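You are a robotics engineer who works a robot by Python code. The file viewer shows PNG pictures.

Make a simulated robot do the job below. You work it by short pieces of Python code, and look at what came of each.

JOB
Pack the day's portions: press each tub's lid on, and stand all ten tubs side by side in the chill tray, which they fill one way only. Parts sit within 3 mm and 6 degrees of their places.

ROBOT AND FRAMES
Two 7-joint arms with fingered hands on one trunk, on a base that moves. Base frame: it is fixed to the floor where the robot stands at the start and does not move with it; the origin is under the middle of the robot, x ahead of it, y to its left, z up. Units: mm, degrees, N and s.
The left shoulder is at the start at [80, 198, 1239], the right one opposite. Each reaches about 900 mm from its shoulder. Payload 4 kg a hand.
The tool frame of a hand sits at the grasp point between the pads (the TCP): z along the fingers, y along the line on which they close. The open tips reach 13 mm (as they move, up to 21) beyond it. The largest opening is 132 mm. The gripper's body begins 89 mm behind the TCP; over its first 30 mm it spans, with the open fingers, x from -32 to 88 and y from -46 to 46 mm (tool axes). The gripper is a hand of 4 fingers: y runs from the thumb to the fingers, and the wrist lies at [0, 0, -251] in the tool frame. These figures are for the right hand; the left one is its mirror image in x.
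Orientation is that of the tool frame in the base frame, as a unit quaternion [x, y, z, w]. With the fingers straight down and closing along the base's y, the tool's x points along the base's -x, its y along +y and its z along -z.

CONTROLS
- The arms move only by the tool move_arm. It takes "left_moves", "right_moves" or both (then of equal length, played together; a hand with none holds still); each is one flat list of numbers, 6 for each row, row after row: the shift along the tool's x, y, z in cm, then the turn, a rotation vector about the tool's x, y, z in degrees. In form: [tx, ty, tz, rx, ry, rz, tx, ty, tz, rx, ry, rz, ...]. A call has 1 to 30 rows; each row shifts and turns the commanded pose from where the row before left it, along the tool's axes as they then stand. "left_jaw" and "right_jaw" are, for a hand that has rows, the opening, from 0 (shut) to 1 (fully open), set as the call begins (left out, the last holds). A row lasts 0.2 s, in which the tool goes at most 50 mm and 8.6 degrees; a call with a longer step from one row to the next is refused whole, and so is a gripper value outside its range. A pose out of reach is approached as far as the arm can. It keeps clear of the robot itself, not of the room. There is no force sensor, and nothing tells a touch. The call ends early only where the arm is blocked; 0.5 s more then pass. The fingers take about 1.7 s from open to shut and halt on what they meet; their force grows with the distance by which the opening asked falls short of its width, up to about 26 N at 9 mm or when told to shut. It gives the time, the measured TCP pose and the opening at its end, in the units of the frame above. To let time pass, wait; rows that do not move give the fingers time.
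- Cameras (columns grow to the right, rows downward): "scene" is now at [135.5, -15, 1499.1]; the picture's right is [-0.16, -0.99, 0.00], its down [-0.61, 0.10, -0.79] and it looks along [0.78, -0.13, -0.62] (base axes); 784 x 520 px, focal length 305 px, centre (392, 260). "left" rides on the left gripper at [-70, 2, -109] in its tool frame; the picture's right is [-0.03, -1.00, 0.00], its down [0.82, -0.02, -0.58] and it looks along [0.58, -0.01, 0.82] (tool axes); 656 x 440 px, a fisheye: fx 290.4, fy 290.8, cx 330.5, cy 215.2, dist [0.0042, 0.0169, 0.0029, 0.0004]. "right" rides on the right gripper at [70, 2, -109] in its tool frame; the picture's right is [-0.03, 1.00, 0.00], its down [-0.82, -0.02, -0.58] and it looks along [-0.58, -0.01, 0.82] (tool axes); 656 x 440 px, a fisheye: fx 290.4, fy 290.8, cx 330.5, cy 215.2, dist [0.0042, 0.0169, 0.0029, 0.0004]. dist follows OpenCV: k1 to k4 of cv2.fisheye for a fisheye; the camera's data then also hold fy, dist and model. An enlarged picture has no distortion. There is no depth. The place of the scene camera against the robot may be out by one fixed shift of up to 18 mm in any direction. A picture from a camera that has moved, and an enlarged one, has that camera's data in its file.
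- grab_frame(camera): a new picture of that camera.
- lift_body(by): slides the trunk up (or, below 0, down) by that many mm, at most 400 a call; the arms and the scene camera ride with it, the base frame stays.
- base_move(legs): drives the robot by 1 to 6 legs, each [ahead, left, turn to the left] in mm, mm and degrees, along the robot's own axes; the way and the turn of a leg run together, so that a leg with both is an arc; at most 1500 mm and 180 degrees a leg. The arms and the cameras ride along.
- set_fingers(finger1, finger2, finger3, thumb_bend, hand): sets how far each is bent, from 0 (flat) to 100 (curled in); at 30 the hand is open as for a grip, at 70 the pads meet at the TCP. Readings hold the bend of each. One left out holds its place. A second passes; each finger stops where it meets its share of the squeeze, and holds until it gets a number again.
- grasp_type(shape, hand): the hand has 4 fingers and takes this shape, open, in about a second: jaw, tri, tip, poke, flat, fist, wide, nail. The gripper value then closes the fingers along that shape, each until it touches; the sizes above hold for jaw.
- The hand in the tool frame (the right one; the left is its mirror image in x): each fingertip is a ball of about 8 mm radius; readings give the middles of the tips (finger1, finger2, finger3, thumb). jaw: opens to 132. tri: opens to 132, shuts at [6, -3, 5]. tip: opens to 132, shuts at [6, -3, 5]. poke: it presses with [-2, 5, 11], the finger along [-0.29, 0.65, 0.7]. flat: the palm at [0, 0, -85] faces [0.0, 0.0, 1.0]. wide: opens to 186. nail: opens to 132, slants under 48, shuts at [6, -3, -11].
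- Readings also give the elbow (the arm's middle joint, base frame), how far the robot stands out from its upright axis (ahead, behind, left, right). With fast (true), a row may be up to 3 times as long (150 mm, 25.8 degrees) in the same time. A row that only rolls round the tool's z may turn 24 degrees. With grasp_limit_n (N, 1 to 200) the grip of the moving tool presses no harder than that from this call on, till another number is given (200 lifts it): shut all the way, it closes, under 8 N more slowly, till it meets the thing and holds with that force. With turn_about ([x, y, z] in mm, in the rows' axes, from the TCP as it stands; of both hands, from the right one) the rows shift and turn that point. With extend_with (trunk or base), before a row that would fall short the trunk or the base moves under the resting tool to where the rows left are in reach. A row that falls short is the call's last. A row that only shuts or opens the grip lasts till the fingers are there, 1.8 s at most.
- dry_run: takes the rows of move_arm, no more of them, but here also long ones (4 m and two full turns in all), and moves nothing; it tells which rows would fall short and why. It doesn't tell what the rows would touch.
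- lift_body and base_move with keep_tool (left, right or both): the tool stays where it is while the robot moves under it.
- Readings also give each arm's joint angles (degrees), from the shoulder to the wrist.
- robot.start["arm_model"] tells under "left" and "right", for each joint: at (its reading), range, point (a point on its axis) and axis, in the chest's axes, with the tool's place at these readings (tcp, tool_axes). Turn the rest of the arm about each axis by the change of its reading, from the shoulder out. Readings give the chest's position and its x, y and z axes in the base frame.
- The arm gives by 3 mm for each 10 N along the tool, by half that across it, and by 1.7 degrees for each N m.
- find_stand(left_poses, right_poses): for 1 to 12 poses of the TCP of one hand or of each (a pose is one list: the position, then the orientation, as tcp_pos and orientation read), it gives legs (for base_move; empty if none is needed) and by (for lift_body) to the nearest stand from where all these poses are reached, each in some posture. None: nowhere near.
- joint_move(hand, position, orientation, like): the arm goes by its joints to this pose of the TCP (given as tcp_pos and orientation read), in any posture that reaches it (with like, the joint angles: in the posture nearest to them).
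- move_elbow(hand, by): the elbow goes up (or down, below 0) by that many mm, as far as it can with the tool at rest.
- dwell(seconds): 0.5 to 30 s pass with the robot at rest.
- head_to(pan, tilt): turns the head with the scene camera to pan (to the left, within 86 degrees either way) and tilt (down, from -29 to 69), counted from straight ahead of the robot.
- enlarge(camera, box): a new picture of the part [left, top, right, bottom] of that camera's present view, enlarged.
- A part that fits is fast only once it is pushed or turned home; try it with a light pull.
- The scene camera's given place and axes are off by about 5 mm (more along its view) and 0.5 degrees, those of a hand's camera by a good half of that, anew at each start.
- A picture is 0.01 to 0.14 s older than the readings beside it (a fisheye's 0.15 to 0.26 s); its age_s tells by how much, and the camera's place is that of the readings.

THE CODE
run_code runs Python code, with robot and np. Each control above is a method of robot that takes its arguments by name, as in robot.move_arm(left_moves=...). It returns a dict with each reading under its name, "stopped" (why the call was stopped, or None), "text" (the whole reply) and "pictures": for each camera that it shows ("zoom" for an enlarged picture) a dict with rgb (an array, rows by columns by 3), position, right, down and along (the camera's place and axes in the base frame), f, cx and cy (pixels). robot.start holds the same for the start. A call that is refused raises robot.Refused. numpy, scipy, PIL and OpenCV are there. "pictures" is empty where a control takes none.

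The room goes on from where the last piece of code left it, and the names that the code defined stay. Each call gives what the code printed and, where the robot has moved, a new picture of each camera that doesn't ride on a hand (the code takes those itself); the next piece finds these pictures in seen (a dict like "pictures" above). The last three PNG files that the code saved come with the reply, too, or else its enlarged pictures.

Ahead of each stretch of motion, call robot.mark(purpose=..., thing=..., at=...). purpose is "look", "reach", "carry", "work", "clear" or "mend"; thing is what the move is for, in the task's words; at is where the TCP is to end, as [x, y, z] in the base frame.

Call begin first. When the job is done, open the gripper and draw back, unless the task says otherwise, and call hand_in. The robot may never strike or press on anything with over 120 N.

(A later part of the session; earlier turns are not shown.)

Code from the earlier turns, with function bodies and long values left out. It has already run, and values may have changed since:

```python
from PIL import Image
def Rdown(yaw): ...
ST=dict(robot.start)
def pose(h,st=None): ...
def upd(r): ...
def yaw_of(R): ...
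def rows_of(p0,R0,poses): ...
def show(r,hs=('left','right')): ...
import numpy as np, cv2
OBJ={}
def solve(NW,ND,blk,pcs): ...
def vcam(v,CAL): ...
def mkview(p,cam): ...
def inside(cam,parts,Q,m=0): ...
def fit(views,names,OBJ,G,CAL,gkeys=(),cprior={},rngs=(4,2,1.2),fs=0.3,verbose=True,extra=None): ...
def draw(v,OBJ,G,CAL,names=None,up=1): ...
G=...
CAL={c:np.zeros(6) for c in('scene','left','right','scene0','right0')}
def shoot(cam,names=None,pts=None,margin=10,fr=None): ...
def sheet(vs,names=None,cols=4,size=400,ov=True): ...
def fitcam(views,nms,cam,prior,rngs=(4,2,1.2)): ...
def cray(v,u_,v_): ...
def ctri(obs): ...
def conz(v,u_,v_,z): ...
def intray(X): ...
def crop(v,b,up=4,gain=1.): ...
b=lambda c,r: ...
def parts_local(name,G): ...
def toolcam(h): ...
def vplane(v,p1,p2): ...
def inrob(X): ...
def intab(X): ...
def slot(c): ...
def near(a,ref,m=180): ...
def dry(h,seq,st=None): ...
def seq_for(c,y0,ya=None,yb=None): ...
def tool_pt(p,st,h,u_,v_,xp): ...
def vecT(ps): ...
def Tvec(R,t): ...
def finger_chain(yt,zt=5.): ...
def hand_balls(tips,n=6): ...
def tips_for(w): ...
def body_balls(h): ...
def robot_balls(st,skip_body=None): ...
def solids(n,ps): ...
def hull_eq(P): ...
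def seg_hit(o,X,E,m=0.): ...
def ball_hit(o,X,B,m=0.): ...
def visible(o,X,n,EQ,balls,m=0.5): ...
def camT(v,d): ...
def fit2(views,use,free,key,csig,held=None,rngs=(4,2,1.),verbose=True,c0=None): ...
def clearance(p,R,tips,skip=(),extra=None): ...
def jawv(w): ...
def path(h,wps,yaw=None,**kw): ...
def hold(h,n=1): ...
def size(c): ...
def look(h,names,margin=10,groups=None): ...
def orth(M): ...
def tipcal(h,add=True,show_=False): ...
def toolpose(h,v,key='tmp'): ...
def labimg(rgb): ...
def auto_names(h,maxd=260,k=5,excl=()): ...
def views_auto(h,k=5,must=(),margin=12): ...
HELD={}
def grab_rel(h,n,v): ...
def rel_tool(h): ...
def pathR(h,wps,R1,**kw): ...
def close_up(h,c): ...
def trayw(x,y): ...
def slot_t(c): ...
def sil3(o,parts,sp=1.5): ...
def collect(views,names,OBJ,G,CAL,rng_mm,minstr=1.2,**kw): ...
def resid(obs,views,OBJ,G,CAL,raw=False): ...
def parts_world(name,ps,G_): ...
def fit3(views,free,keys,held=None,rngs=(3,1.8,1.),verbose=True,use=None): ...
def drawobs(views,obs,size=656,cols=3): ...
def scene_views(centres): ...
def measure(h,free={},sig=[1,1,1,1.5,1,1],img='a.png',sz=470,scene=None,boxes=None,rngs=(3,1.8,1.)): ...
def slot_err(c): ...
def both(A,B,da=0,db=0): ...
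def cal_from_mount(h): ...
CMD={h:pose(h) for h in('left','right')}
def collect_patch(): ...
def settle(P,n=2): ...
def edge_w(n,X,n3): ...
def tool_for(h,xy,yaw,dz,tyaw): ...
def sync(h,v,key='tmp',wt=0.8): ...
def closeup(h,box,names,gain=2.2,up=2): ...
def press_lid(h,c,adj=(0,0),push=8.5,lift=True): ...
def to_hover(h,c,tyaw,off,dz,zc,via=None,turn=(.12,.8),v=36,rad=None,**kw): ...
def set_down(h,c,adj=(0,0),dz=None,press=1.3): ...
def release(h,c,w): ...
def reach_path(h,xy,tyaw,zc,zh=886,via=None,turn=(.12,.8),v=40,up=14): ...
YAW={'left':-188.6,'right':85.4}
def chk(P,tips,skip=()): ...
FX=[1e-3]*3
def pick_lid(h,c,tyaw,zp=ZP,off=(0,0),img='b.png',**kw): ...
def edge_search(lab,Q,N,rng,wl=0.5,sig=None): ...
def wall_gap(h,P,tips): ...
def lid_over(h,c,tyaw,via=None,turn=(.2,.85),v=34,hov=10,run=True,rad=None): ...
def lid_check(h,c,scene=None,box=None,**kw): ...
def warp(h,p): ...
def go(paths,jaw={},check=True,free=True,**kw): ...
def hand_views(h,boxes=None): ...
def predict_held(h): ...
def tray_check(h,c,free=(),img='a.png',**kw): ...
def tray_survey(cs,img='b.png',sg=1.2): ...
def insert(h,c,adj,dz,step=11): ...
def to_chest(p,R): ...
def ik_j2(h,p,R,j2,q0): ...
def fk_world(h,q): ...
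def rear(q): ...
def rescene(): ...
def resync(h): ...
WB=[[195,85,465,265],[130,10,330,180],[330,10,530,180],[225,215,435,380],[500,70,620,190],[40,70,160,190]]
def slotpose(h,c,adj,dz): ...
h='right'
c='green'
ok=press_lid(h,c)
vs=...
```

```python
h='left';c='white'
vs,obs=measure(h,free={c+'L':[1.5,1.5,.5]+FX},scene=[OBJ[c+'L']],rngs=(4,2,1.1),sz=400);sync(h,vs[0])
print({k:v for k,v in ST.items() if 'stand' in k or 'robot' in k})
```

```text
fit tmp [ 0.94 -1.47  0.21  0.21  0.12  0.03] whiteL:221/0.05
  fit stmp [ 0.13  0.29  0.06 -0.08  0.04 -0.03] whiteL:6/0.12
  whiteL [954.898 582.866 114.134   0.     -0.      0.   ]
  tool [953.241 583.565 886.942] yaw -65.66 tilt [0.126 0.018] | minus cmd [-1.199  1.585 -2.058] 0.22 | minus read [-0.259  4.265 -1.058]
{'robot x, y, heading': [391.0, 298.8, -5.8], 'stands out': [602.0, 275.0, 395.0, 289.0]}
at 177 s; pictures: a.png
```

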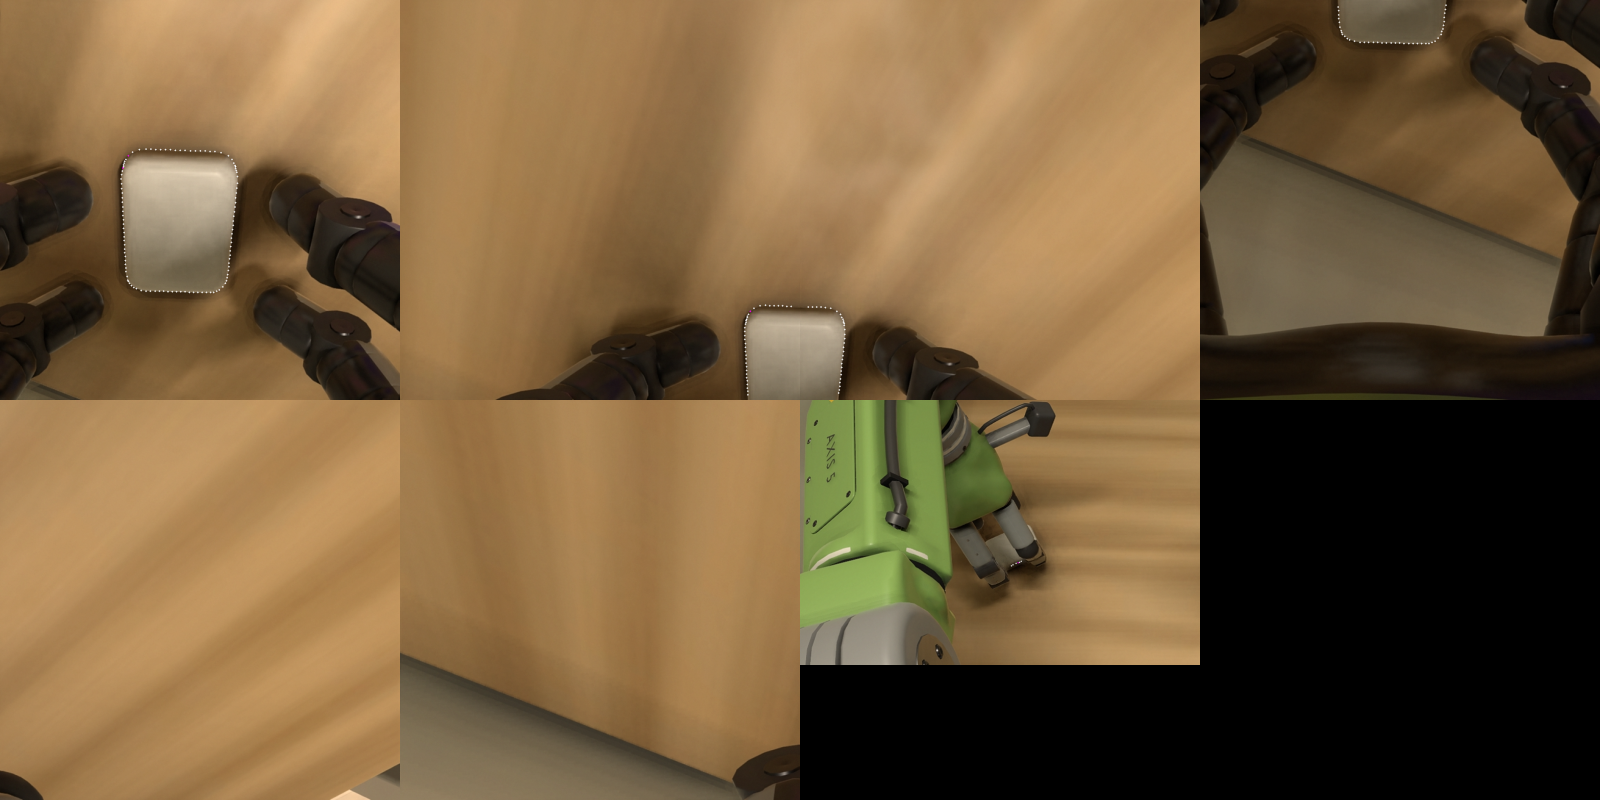

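```python
L=OBJ['whiteL'];ty=near(L[2],-66,180);p,R=CMD[h];xy=L[:2]
robot.mark(purpose='reach',thing='white lid',at=[float(L[0]),float(L[1]),874.])
P=[(np.r_[xy*.8+p[:2]*.2,p[2]-3],Rdown(ty)),(np.r_[xy,878],Rdown(ty)),(np.r_[xy,874.2],Rdown(ty))]
go({h:settle(P)})
vs,obs=measure(h,free={c+'L':[.5,.5,.3]+FX},rngs=(4,2,1.1),sz=400);sync(h,vs[0])
p,R=CMD[h];print(R.T@(np.r_[OBJ['whiteL'][:2],G['z0']]-p))
```

```text
left n=5 t=179.0 at [953.7 576.8 874.9] err [-1.2 -6.1  0.7] rot [ 0.1  0.1 -0.2] w 46.8 q [16.9, 2.9, 56.7, 22.8, 30.3, -99.0, 43.1] chest 1426.3
  fit tmp [-0.52 -1.46 -0.11  0.18 -0.08 -0.02] whiteL:221/0.05
  whiteL [954.835 582.923 114.127   0.     -0.      0.   ]
  tool [955.309 582.5   874.025] yaw -66.09 tilt [0.056 0.056] | minus cmd [ 0.411 -0.365 -0.175] -0.22 | minus read [ 1.609  5.7   -0.875]
[ 0.559 -0.255 14.947]
at 179 s; pictures: scene, a.png
```

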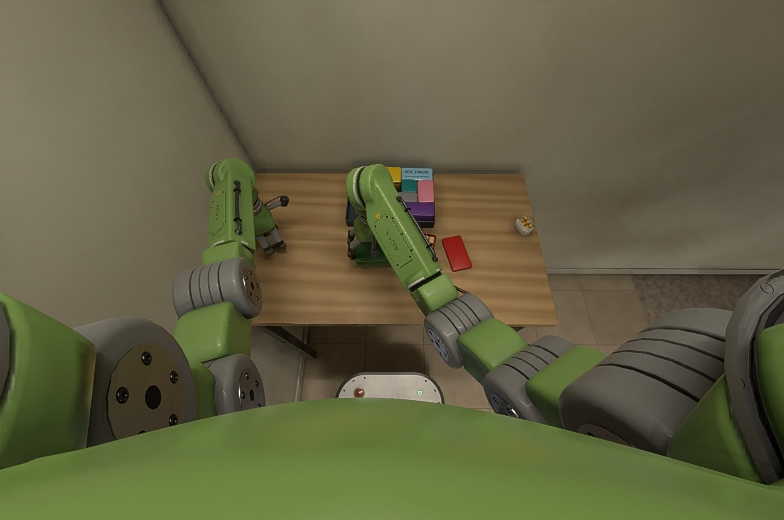

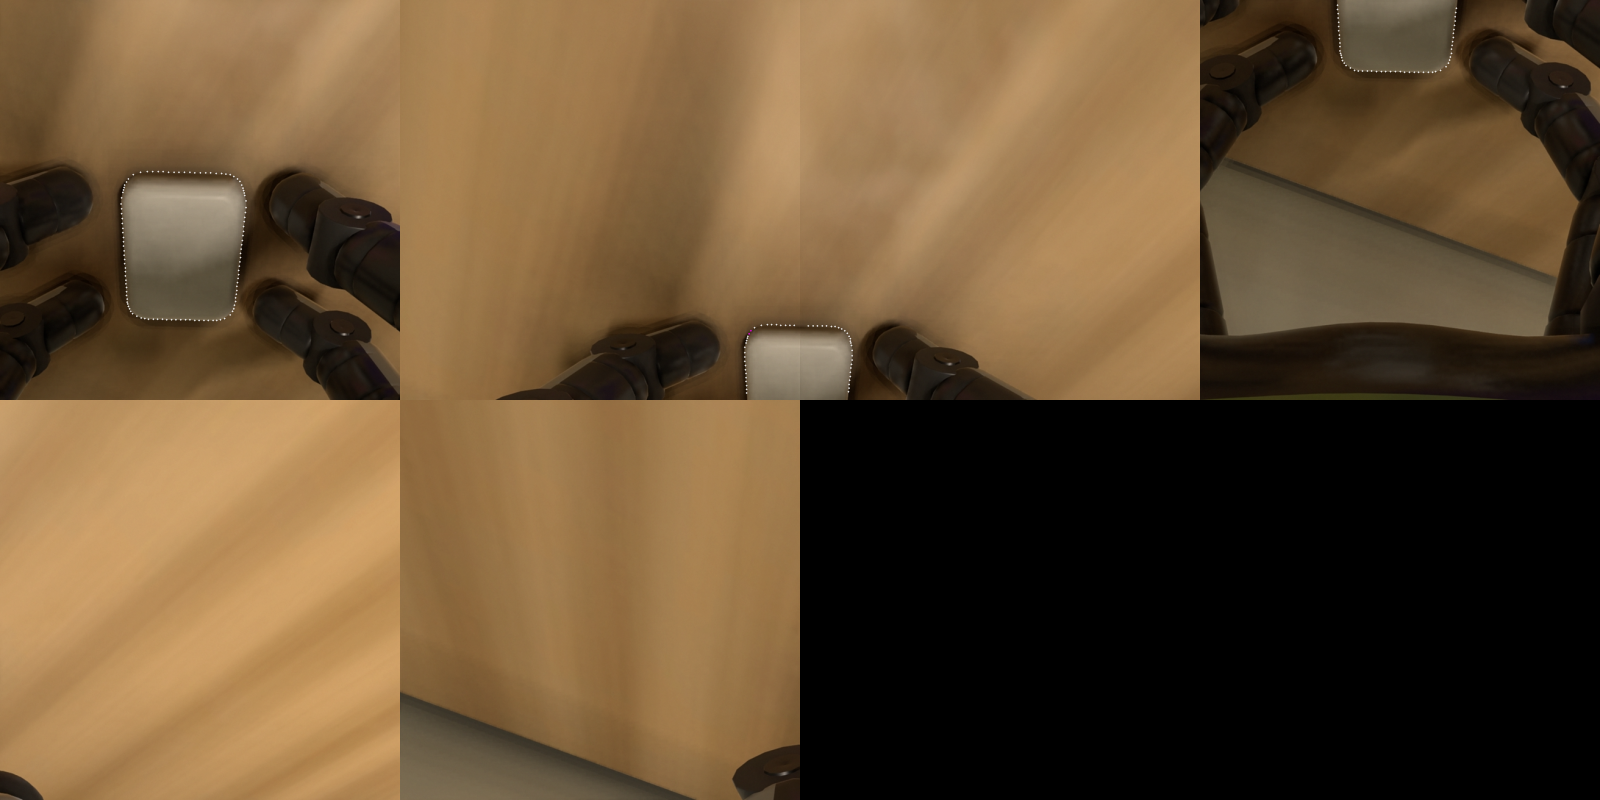

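```python
r=go({h:hold(h,2)},{h:0.},check=False);print(r[h+'_fingertips'])
vs,obs=measure(h,free={c+'L':[2.5,2.5,2,.4,.3,.3]},rngs=(5,2.5,1.2),img='b.png',sz=400);grab_rel(h,c+'L',vs[0]);sync(h,vs[0])
hd=np.radians(ST['robot x, y, heading'][2]);FW=np.array([np.cos(hd),np.sin(hd),0.]);DRV=110
pt,Rt_=tool_for('right',trayw(*(slot_t('green')+[-8,0])),slot('green')[2],76,83)
print(pt,wall_gap('right',[(pt+8*FW,Rt_)],ST['right_fingertips']),wall_gap('right',[(pt+8*FW-[0,0,58],Rt_)],tips_for(127)))
p,R=CMD['right'];pre=pt-DRV*FW
PR=pathR('right',[np.r_[p[:2],pre[2]],pre],Rt_,rad=[40],turn=(.2,1),v=34,w=7.5)
print([tuple(np.round(a).astype(int).tolist())+(round(yaw_of(b)),) for a,b in PR],len(PR))
print(robot.dry_run(right_moves=rows_of(p,R,PR+[(pre+8*FW,Rt_),(pre+8*FW-[0,0,59],Rt_)]))['text'])
pl,Rl=CMD['left'];print(wall_gap('left',[(pl+[0,0,30]+DRV*FW,Rl)],ST['left_fingertips']))
```

```text
left n=2 t=180.5 at [954.  576.8 875.1] err [-1.3 -5.7  1.1] rot [0. 0. 0.] w 30.2 q [16.9, 2.9, 56.6, 22.8, 30.3, -99.0, 43.1] chest 1426.3
[[-17.9, 24.1, 4.7], [18.5, 22.6, 4.6], [17.4, -21.2, 3.4], [-19.2, -20.3, 3.7]]
  fit tmp [ 0.41 -1.72  1.38  0.22  0.06  0.05] whiteL:119/0.06
  whiteL [955.009 584.059 114.775   0.085  -0.006  -0.009]
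  in tool whiteL [ 1.11   1.407 13.53 ] x axis [ 1.    -0.015 -0.001] z axis [-0.001 -0.001 -1.   ]
  tool [954.173 582.49  872.695] yaw -66.08 tilt [0.036 0.077] | minus cmd [-1.135 -0.01  -1.33 ] 0.01 | minus read [ 0.173  5.69  -2.405]
[1091.536  317.879  983.84 ] (np.float64(295.1), np.float64(30.7)) (np.float64(295.1), np.float64(27.1))
[(864, 284, 944, -2), (868, 285, 965, 2), (874, 287, 974, 9), (883, 291, 980, 16), (893, 295, 983, 23), (903, 299, 984, 30), (914, 303, 984, 37), (924, 307, 984, 44), (935, 311, 984, 52), (946, 315, 984, 59), (956, 319, 984, 66), (967, 323, 984, 73), (977, 327, 984, 80), (982, 329, 984, 83)] 14
every row is in reach
right fingertips at the last pose, as now bent (base frame): [[925.0, 315.0, 918.0], [930.0, 351.0, 918.0], [1057.0, 335.0, 919.0], [1052.0, 299.0, 918.0]]
(np.float64(46.0), np.float64(105.0))
at 181 s; pictures: scene, b.png
```

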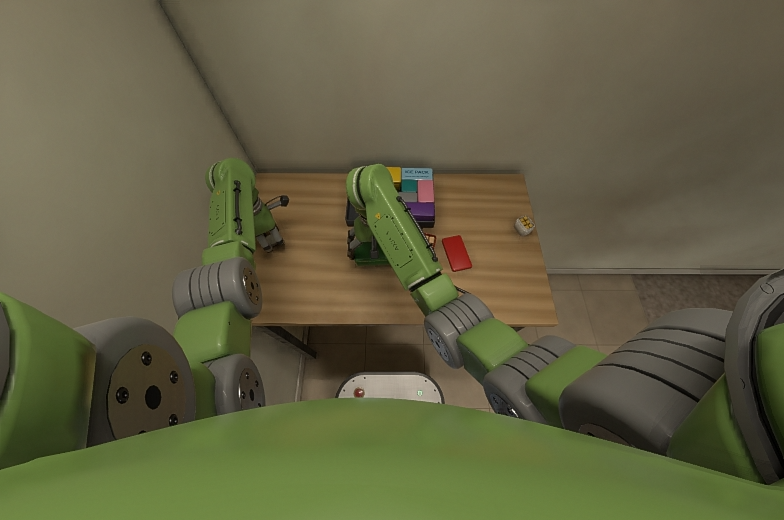

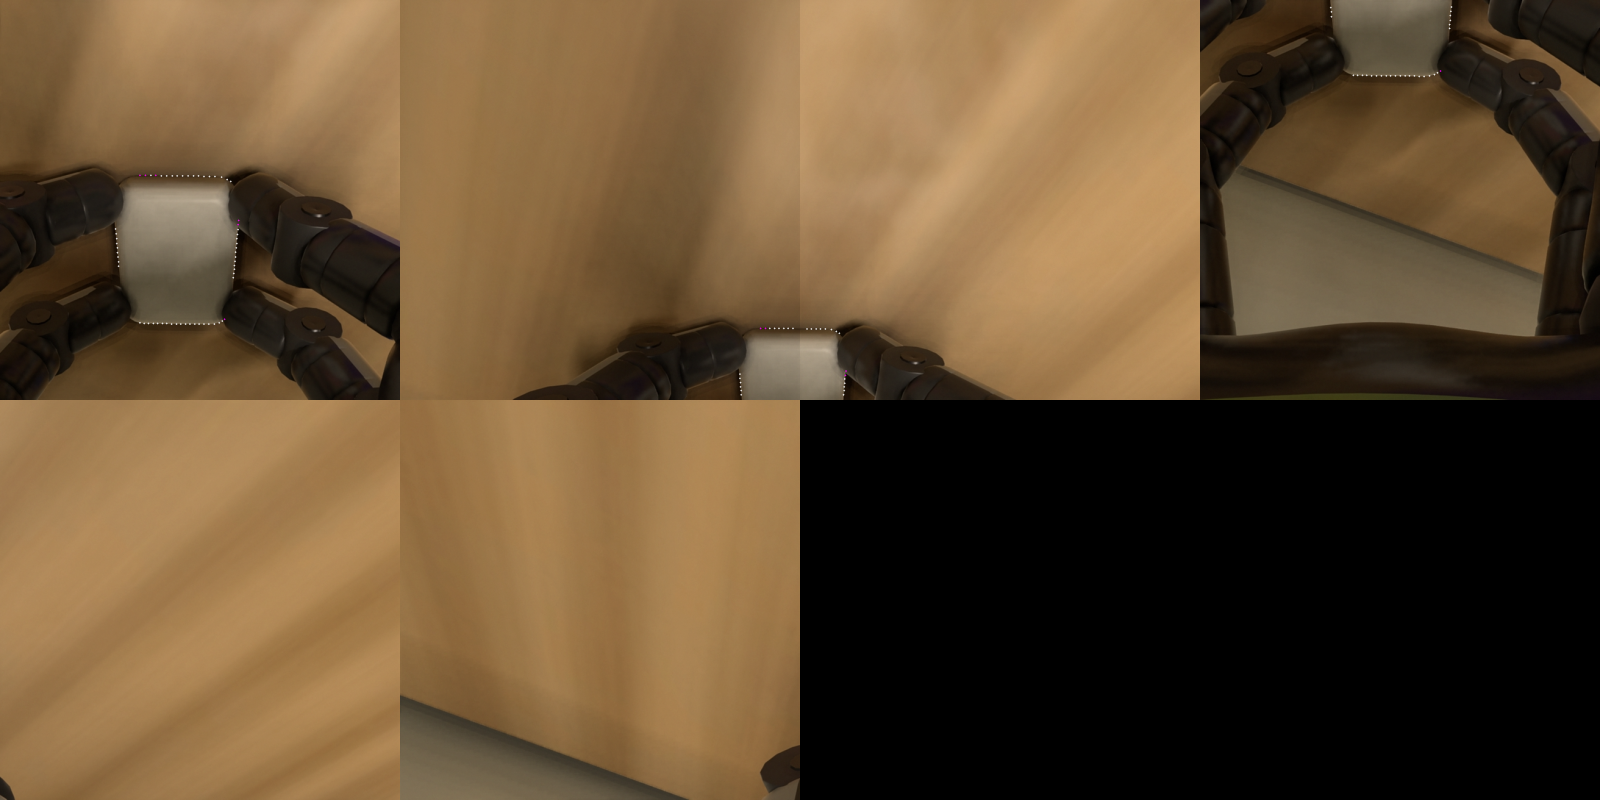

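```python
n_,Rr_,tr_=HELD['left'];ray=tr_+Rr_@[0,0,8.];ray/=np.linalg.norm(ray);HELD['left']=(n_,Rr_,tr_+ray*1.55);print(rel_tool('left')[1])
pl,Rl=CMD['left'];pl=pl+[0,0,1.3];CMD['left']=(pl,Rl)
PL=[(pl+[0,0,z],Rl) for z in (6,16,28,38,42)]
robot.mark(purpose='carry',thing='green tub',at=[float(a) for a in np.r_[slot('green')[:2],926]])
r=go({'right':settle(PR,1),'left':PL});YAW['right']=83
print(r['stands out'],r['left_fingertips'],r['right_fingertips'])
OFF={k:CMD[k][0]-pose(k)[0] for k in CMD};B0=np.array(r['robot x, y, heading'])
r=upd(robot.base_move(legs=[[DRV,0,0]]));show(r)
```

```text
[ 1.93   1.415 14.845]
 right n=15 t=184.0 at [982.8 326.  982.7] err [ 0.7 -3.  -1.1] rot [-0.2 -0.1 -0.5] w 112.6 q [-29.7, 40.2, 17.2, 39.0, 139.7, 118.5, -8.9] chest 1426.3
 left n=15 t=184.0 at [954.4 576.6 917.5] err [ 0.2 -5.9  1.5] rot [0. 0. 0.] w 30.2 q [17.0, -0.5, 64.9, 23.3, 33.7, -106.3, 46.4] chest 1426.3
[664.0, 275.0, 391.0, 289.0] [[-17.9, 24.1, 4.7], [18.5, 22.6, 4.6], [17.4, -21.2, 3.4], [-19.2, -20.3, 3.7]] [[18.0, 63.3, 6.3], [-17.4, 63.9, 6.0], [-18.0, -64.0, 5.6], [18.1, -64.7, 5.6]]
t 188.0 stopped None
  left [1063.4  566.   917. ] yaw -66.08 zax [-0.002  0.001 -1.   ] w 30.3 q [17.0, -0.7, 65.1, 23.4, 33.7, -106.3, 46.4]
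  right [1092.5  315.1  981.4] yaw 82.78 zax [-0.002 -0.004 -1.   ] w 112.6 q [-29.7, 40.1, 17.3, 39.1, 139.7, 118.6, -8.9]
  base [498.7, 288.1, -5.7] chest [506.8, 286.7, 1426.6]
at 188 s; pictures: scene
```

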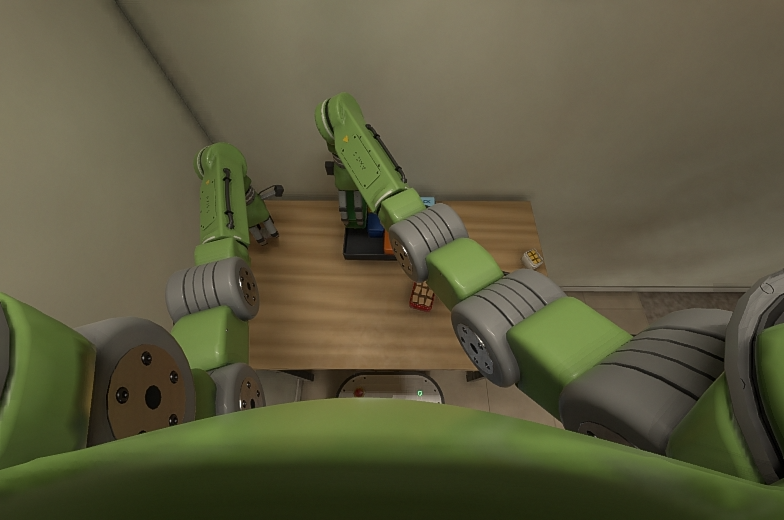

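```python
for k in CMD: resync(k);predict_held(k)
print(CAL['scene'])
sv=scene_views([OBJ['tray'],[900,-130],[850,130]])
ob=fit3(sv,{},{'stmp':np.r_[4,4,2,.25,.25,.25]},rngs=(7,4,2,1));CAL['scene']=CAL['stmp'].copy();print(CAL['scene'])
Image.fromarray(drawobs(sv,ob,600,2)).save('b.png')
h='right';c='green'
vs,obs=measure(h,free={},sig=[3,3,2,1.5,.6,.6],rngs=(8,4,2,1.1),sz=400,boxes=WB,scene=[OBJ['tray']])
print(slot_err(c))
```

```text
[ 7.047 12.65  -2.272 -0.242  0.097 -0.036]
  fit stmp [-0.77  0.81  0.78 -0.01  0.03 -0.13] tray:119/0.07 greenC:36/0.34 whiteT:83/0.11 redT:71/0.57
[ 6.275 13.456 -1.494 -0.248  0.124 -0.171]
  fit tmp [ 4.01  0.52 -2.07  0.04 -0.67 -0.3 ] tray:65/0.27 yellowC:191/0.07 blueC:170/0.13 greenC:427/0.08 orangeC:128/0.57 whiteL:23/0.10
  fit stmp [ 0.04  0.08  0.31  0.   -0.01  0.06] tray:105/0.05 greenC:39/0.25
  greenC [1091.573  317.143  172.709   77.31    -0.208   -0.274]
  in tool greenC [-0.493 -0.103 48.682] x axis [ 0.     1.    -0.008] z axis [ 0.002 -0.008 -1.   ]
[-8.087 -1.302 -0.414 59.51 ]
at 188 s; pictures: b.png, a.png
```

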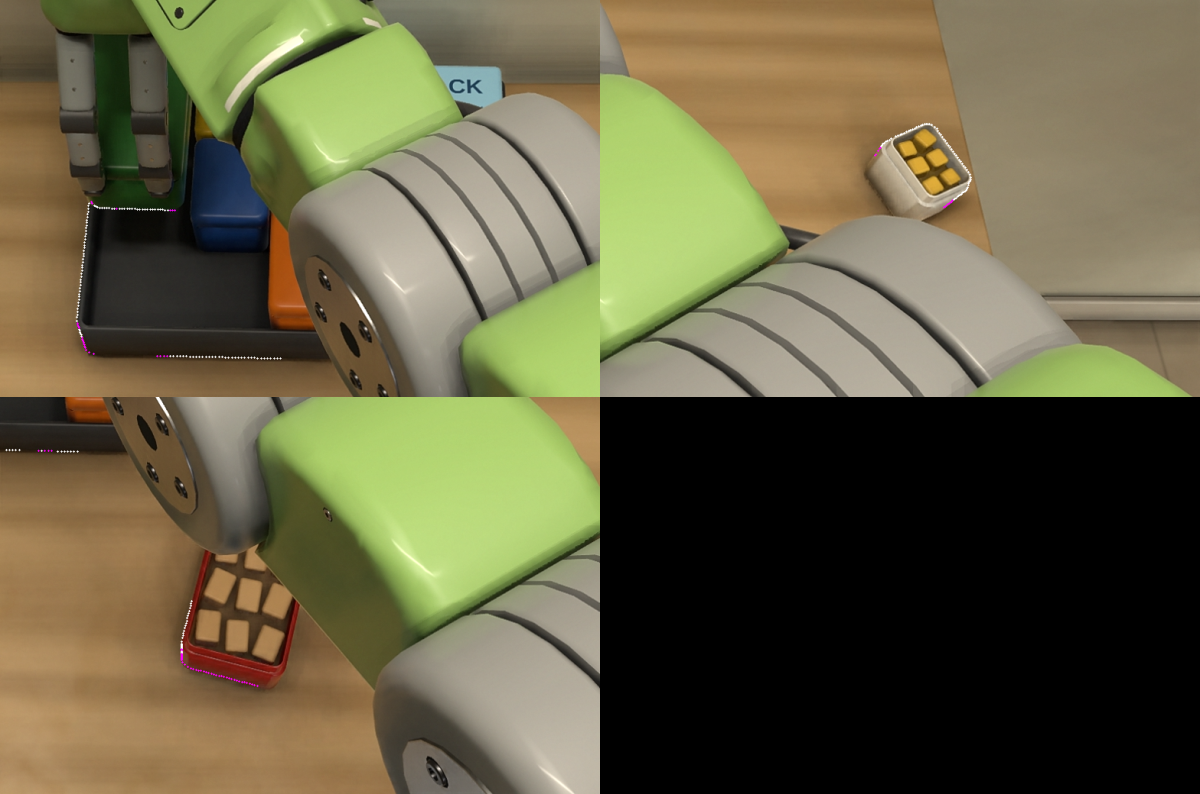

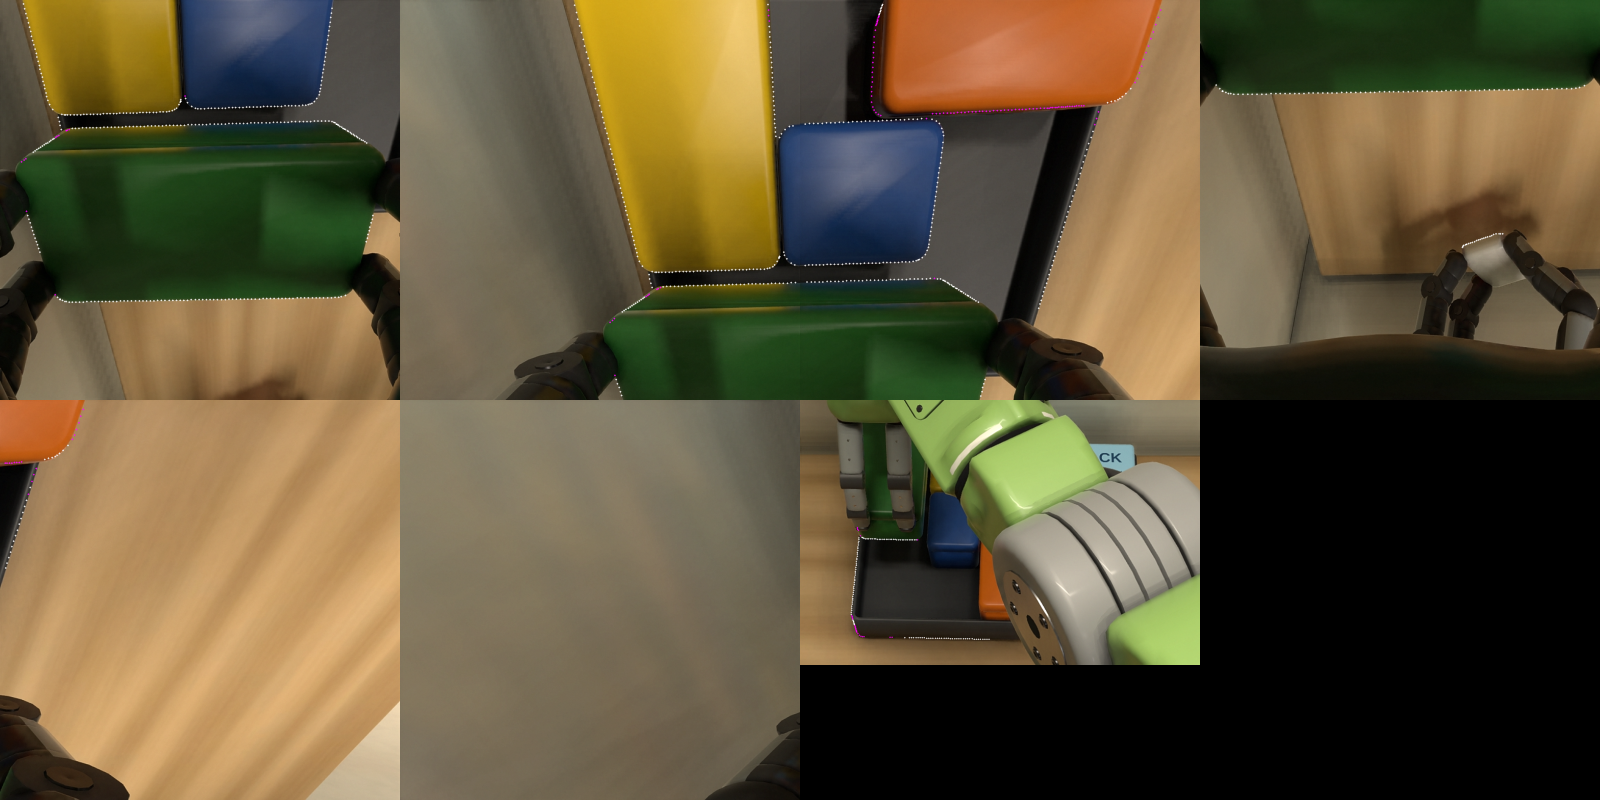

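```python
sync(h,vs[0])
P=[slotpose(h,c,a,z) for a,z in [((-5,.8),75),((-2.5,1.6),68),((-1.8,1.6),57),((-1.8,1.3),47),((-1.8,1.2),43)]]
r=go({h:settle(P)});print(r[h+'_fingertips'])
predict_held(h)
vs,obs=measure(h,free={},sig=[2,2,1.5,1,.4,.4],rngs=(5,2,1.1),sz=400,boxes=WB,scene=[OBJ['tray']])
o=OBJ[c+'C'];print(slot_err(c),intray(vecT(o)[1]+vecT(o)[0][:,2]*38)[:2]-slot_t(c))
```

```text
tool [1090.816  316.994  985.066] yaw 82.68 tilt [-0.267 -0.062] | minus cmd [-2.084  0.894  3.166] -0.10 | minus read [-1.684  1.894  3.666]
 right n=7 t=189.5 at [1098.3  317.   946.9] err [ 0.6 -1.5 -3.9] rot [ 0.3 -0.   0.3] w 112.6 q [-29.4, 45.7, 9.0, 34.5, 145.7, 107.9, -4.1] chest 1426.7
[[18.0, 63.3, 6.3], [-17.4, 63.9, 6.0], [-18.0, -64.0, 5.6], [18.1, -64.7, 5.6]]
  fit tmp [ 3.45  1.36 -1.7   0.28 -0.6  -0.65] tray:82/0.06 yellowC:81/0.05 blueC:113/0.13 greenC:274/0.06 orangeC:104/0.17
  fit stmp [ 0.09 -0.01 -0.07  0.   -0.01  0.15] tray:118/0.14 greenC:45/0.14
  greenC [1098.603  319.026  173.438   42.538   -0.035   -0.581]
  in tool greenC [-0.477 -0.085 48.677] x axis [-0.002  1.    -0.005] z axis [ 0.003 -0.005 -1.   ]
[-1.333  1.41   0.315 24.738] [-1.719  1.387]
at 190 s; pictures: scene, a.png
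```

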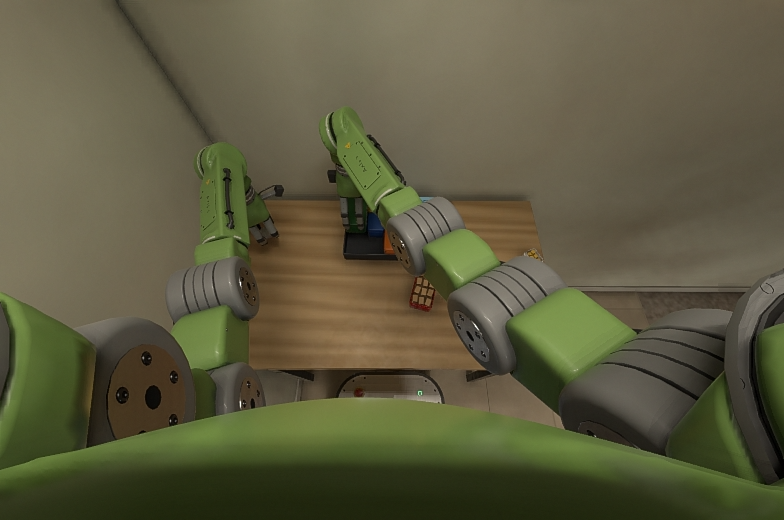

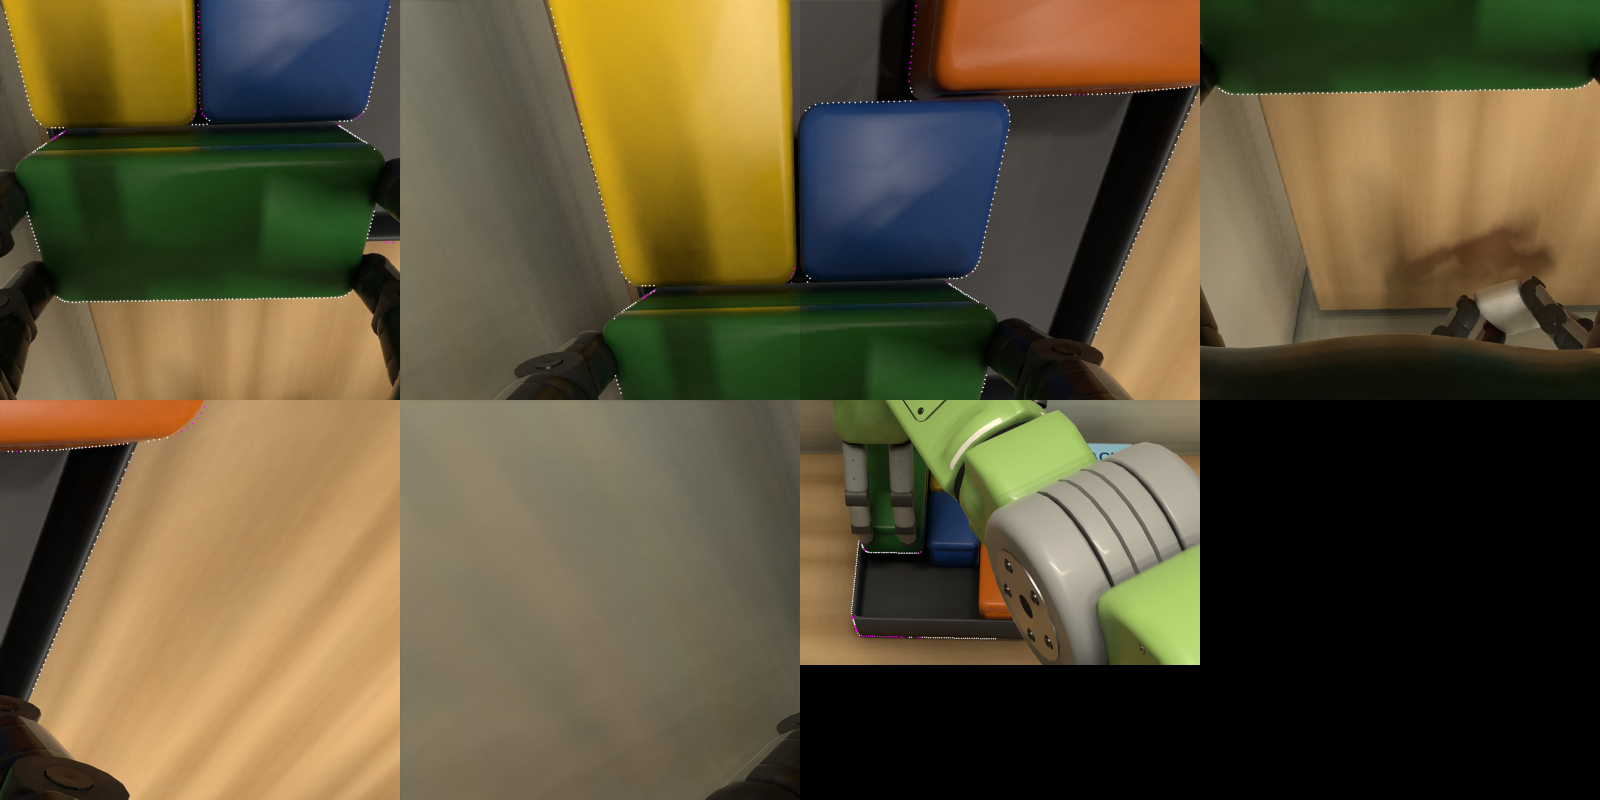

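```python
sync(h,vs[0])
P=[slotpose(h,c,a,z) for a,z in [((-1.0,.5),40),((-.5,.3),31),((-.2,.3),22),((-.2,.3),G['tF']-1.3)]]
r=go({h:settle(P)});print(r[h+'_fingertips'])
predict_held(h)
vs,obs=measure(h,free={},sig=[2,2,1.5,1,.4,.4],rngs=(5,2,1.1),sz=400,boxes=WB,scene=[OBJ['tray']])
o=OBJ[c+'C'];print(slot_err(c),intray(vecT(o)[1]+vecT(o)[0][:,2]*38)[:2]-slot_t(c))
```

```text
tool [1097.744  318.742  950.288] yaw 83.55 tilt [ 0.217 -0.185] | minus cmd [ 0.073  0.229 -0.473] 0.46 | minus read [-0.556  1.742  3.388]
 right n=6 t=190.8 at [1099.8  315.9  922.2] err [ 0.5 -1.5 -2.1] rot [-0.2  0.1 -0.3] w 112.6 q [-29.4, 51.8, 1.8, 28.9, 149.4, 99.2, 0.3] chest 1426.6
[[18.0, 63.3, 6.3], [-17.4, 63.9, 6.0], [-17.1, -64.8, 6.3], [18.1, -64.7, 5.6]]
  fit tmp [ 0.83 -1.48 -3.16 -0.08 -0.18 -0.28] yellowC:95/0.07 blueC:142/0.26 greenC:184/0.03 tray:65/0.01 orangeC:85/1.89
  fit stmp [ 0.24 -0.04 -0.71  0.02 -0.01  0.18] tray:124/0.26 orangeC:9/0.38
  greenC [1100.182  315.322  173.029   17.409   -0.055    0.047]
  in tool greenC [-0.567 -0.    48.823] x axis [-0.     1.    -0.005] z axis [ 0.002 -0.005 -1.   ]
[ 0.678 -2.078 -0.094 -0.391] [ 0.704 -2.039]
at 191 s; pictures: scene, a.png
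```

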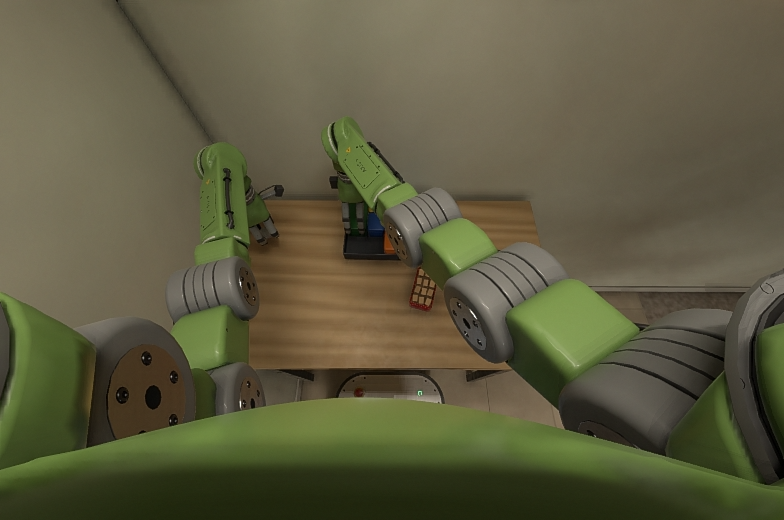

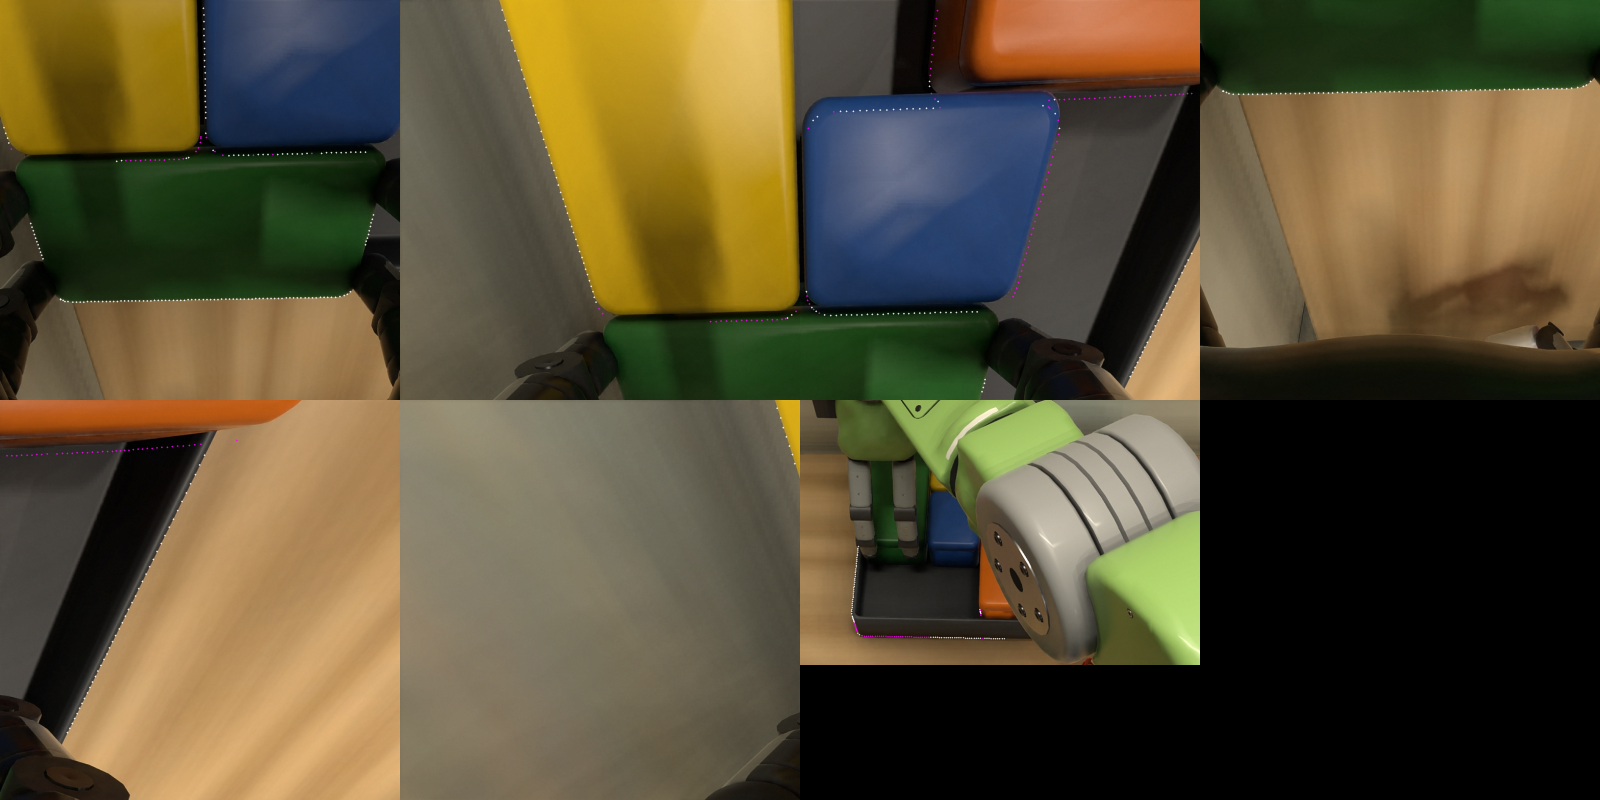

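```python
predict_held(h)
vs,obs=measure(h,free={},sig=[3,3,2,1.5,.6,.6],rngs=(9,6,3,1.5,1.1),sz=400,boxes=WB,scene=[OBJ['tray']])
o=OBJ[c+'C'];print(slot_err(c),intray(vecT(o)[1]+vecT(o)[0][:,2]*38)[:2]-slot_t(c))
Image.fromarray(closeup(h,[190,90,470,230],['greenC','yellowC','blueC'],gain=1.8,up=1.6)[:700]).save('b.png')
```

```text
fit tmp [ 2.89 -2.5   2.49  0.09  0.48 -0.16] yellowC:75/0.17 blueC:128/0.43 greenC:174/0.03 tray:63/0.03 orangeC:72/0.08
  fit stmp [ 0.26 -0.05 -0.79  0.02 -0.01  0.23] tray:123/0.30 orangeC:9/0.38 greenC:14/0.39
  greenC [1096.309  318.455  172.975   11.363   -0.276    0.285]
  in tool greenC [-1.122  0.222 49.477] x axis [-0.006  1.     0.002] z axis [ 0.     0.002 -1.   ]
[-3.542  0.568 -0.149 -6.437] [-3.376  0.772]
at 191 s; pictures: a.png, b.png
```

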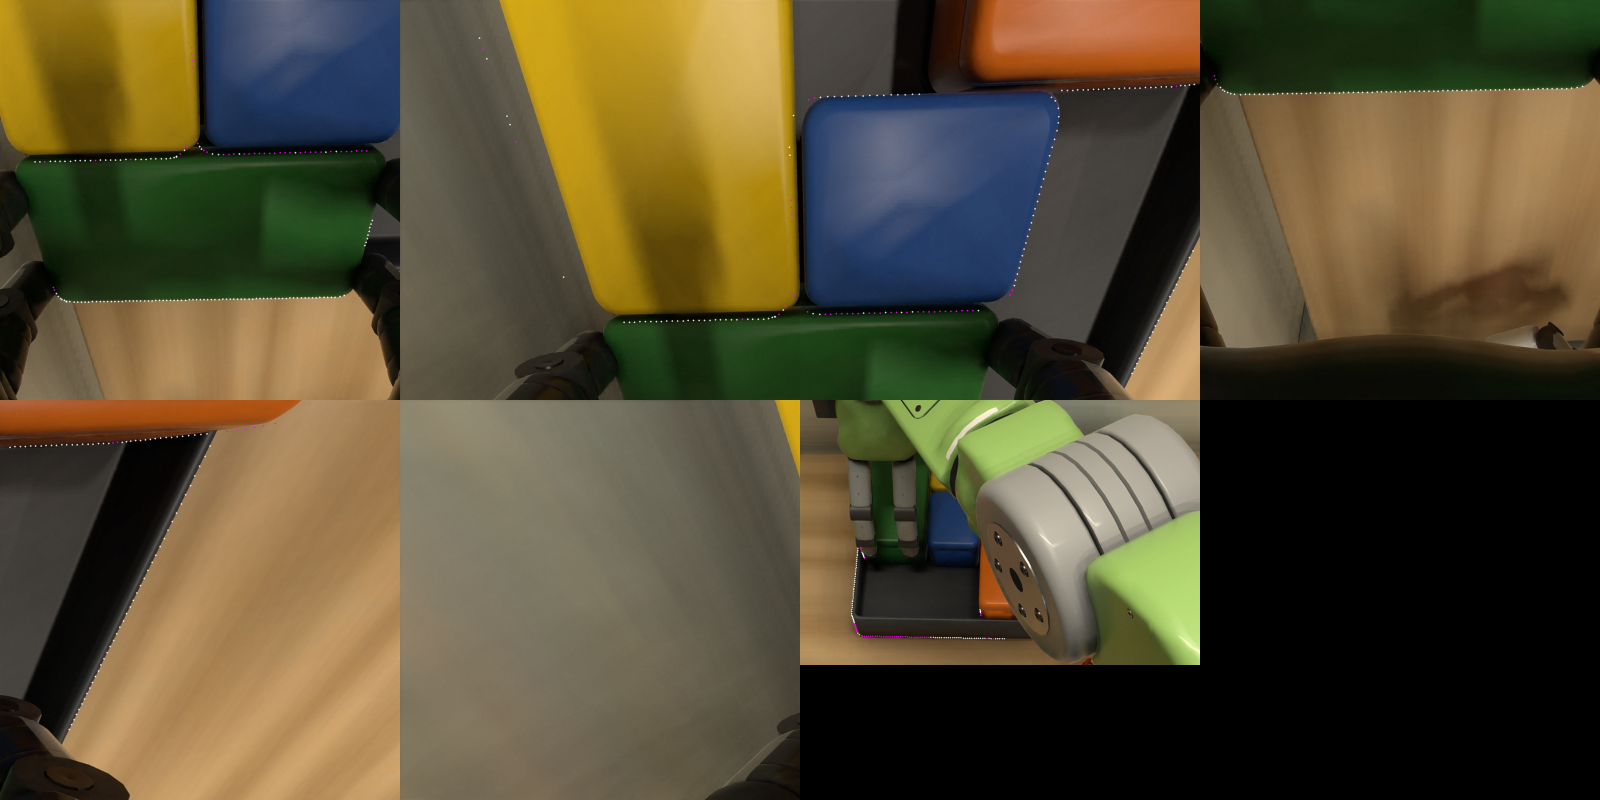

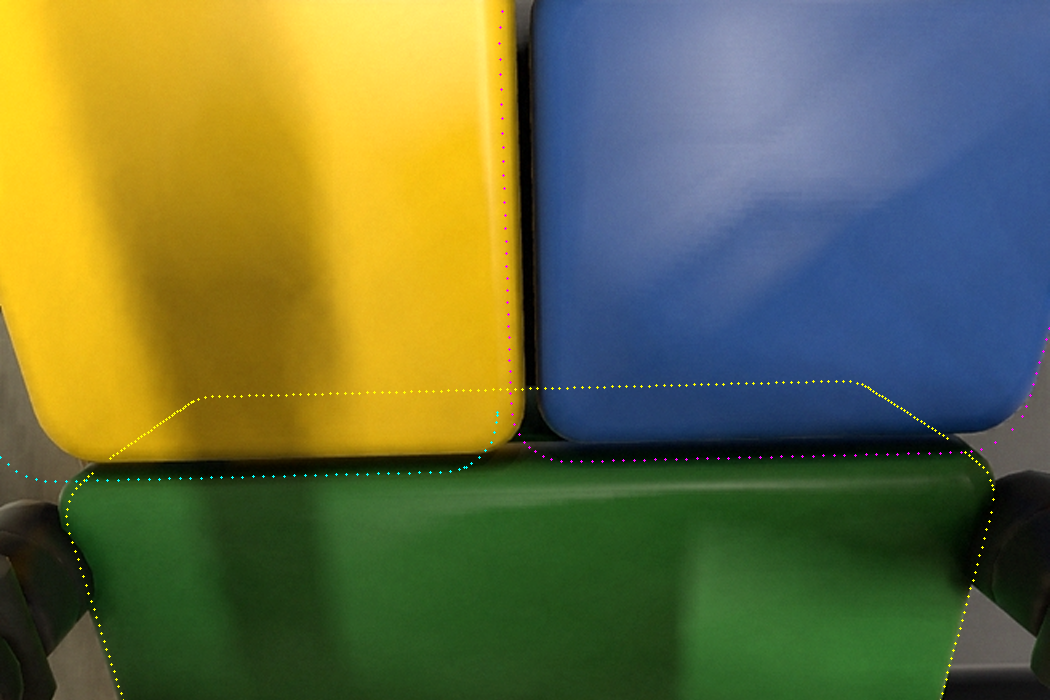

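```python
OBJ['greenC']=np.r_[trayw(*(slot_t('green')+[-.5,.3])),173.1,G['tF'],0,0]
release(h,c,126)
c='red';L=OBJ['redL'];ty=near(L[2]+90,97,180)
P=reach_path(h,L[:2],ty,(958,925),zh=889,via=[[905,130,950]],up=24,turn=(.15,.8))
print([tuple(np.round(a).astype(int).tolist())+(round(yaw_of(b)),) for a,b in P],len(P));chk(P[2:],tips_for(128))
chk([(np.r_[L[:2],874],Rdown(ty))],tips_for(128),['redL'])
T=OBJ['redT'];chk([(np.r_[T[:2],903],Rdown(69.1))],tips_for(107),['redT'])
Q=[(np.r_[L[:2],874],Rdown(ty)),(np.r_[L[:2],936],Rdown(ty)),(np.r_[T[:2],936],Rdown(69.1)),(np.r_[T[:2],897],Rdown(69.1)),(np.r_[T[:2],979],Rdown(69.1)),(np.r_[slot('red')[:2],979],Rdown(-6.9)),(np.r_[slot('red')[:2],937],Rdown(-6.9))]
print(robot.dry_run(right_moves=rows_of(*CMD[h],P+Q))['text'])
```

```text
right n=1 t=192.0 at [1099.9  315.5  921.7] err [ 0.6 -1.9 -2.6] rot [-0.2  0.2 -0.3] w 128.8 q [-29.3, 51.1, 2.2, 29.5, 149.3, 99.6, 0.1] chest 1427.5
   [[17.6, 72.3, 5.0], [-17.8, 72.2, 5.7], [-18.2, -72.2, 5.3], [17.9, -72.6, 5.4]]
[(1099, 317, 934, 83), (1099, 317, 948, 83), (1087, 306, 957, 83), (1059, 278, 956, 83), (1030, 251, 955, 86), (1002, 224, 954, 88), (974, 196, 953, 90), (945, 169, 952, 92), (918, 140, 949, 94), (894, 110, 943, 97), (873, 78, 932, 98), (860, 56, 907, 98), (860, 56, 889, 98)] 13
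  near: [(7, [('purpleC', 7.8)])]
  near: []
  near: []
every row is in reach
right fingertips at the last pose, as now bent (base frame): [[1000.0, 377.0, 931.0], [1036.0, 372.0, 931.0], [1018.0, 229.0, 931.0], [982.0, 234.0, 930.0]]
at 192 s; pictures: scene
```

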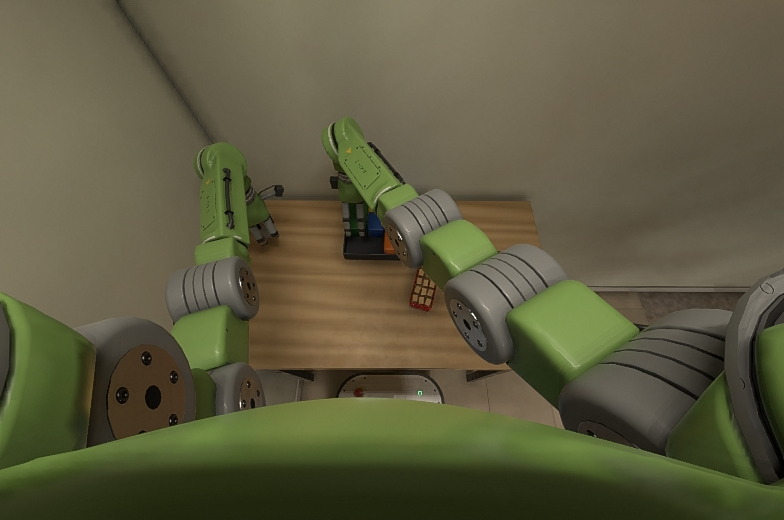

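```python
P=reach_path(h,L[:2],ty,(960,928),zh=890,via=[[900,125,954]],up=24,turn=(.15,.8))
robot.mark(purpose='reach',thing='red lid',at=[float(L[0]),float(L[1]),874.])
r=go({h:settle(P)});YAW[h]=ty
sv=scene_views([OBJ['tray'],[900,-130],[850,130]])
ob=fit3(sv,{'greenC':[1.5,1.5,1,.15,1e-3,1e-3]},{'stmp':np.r_[3,3,2,.25,.25,.25]},rngs=(5,3,1.5,1));CAL['scene']=CAL['stmp'].copy();print(CAL['scene'])
tray_survey(['green','grey','orange','blue','purple','teal','pink','yellow'])
vs,obs=measure(h,free={c+'L':[1.,1.,.5]+FX},sig=[2,2,1.5,1.5,.6,.6],scene=[OBJ[c+'L']],rngs=(6,3,1.5,1.1),sz=400,boxes=WB);sync(h,vs[0])
```

```text
right n=15 t=195.4 at [858.2  53.9 888.3] err [-1.8 -2.  -1.7] rot [-0.1  0.2 -0.6] w 129.0 q [-0.7, -29.3, 42.5, 86.6, 136.4, 124.3, -55.5] chest 1427.3
  fit stmp [ 1.87  1.22 -0.39  0.16 -0.11  0.11] redT:263/0.10 tray:362/0.11 ice:96/0.11 yellowC:119/0.09 blueC:66/0.09 pinkC:38/0.04 tealC:43/0.16 purpleC:141/0.05 orangeC:143/0.05 greyC:47/0.03 greenC:92/0.10 whiteT:59/0.18 redL:26/0.27
[ 8.145 14.68  -1.883 -0.087  0.016 -0.061]
  fit stmp [-0.01  0.07 -0.12  0.01  0.01 -0.03] redT:20/0.07 tray:245/0.10 ice:95/0.05 yellowC:110/0.05 blueC:70/0.12 pinkC:54/0.04 tealC:40/0.06 purpleC:114/0.04 orangeC:112/0.05 greyC:48/0.03 greenC:99/0.09
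{'green': [0.2, 0.5, -0.1, 0.0], 'grey': [-0.2, -1.1, 0.5, -0.0], 'orange': [-1.4, -0.8, 0.2, -0.0], 'blue': [-1.2, -0.2, -0.2, -0.1], 'purple': [0.5, -0.5, -0.0, -0.1], 'teal': [-0.5, -0.6, 0.0, -0.0], 'pink': [-0.1, -0.9, 0.5, 0.0], 'yellow': [-1.0, 0.3, -0.1, 0.0]}
  fit tmp [ 0.46 -2.99 -1.74 -0.29  0.11  0.27] redL:446/0.05 redT:327/0.20 tray:51/0.15
  fit stmp [ 0.12 -0.5   1.5  -0.03  0.01  0.08] redL:79/0.56 redT:254/0.08 tray:81/0.14 purpleC:29/0.04
  redL [860.115  54.661   7.341   0.      0.      0.   ]
  tool [858.891  52.937 890.27 ] yaw 96.96 tilt [-0.056  0.275] | minus cmd [-1.14  -2.923  0.27 ] -0.74 | minus read [ 0.691 -0.963  1.97 ]
at 195 s; pictures: scene, b.png, a.png
```

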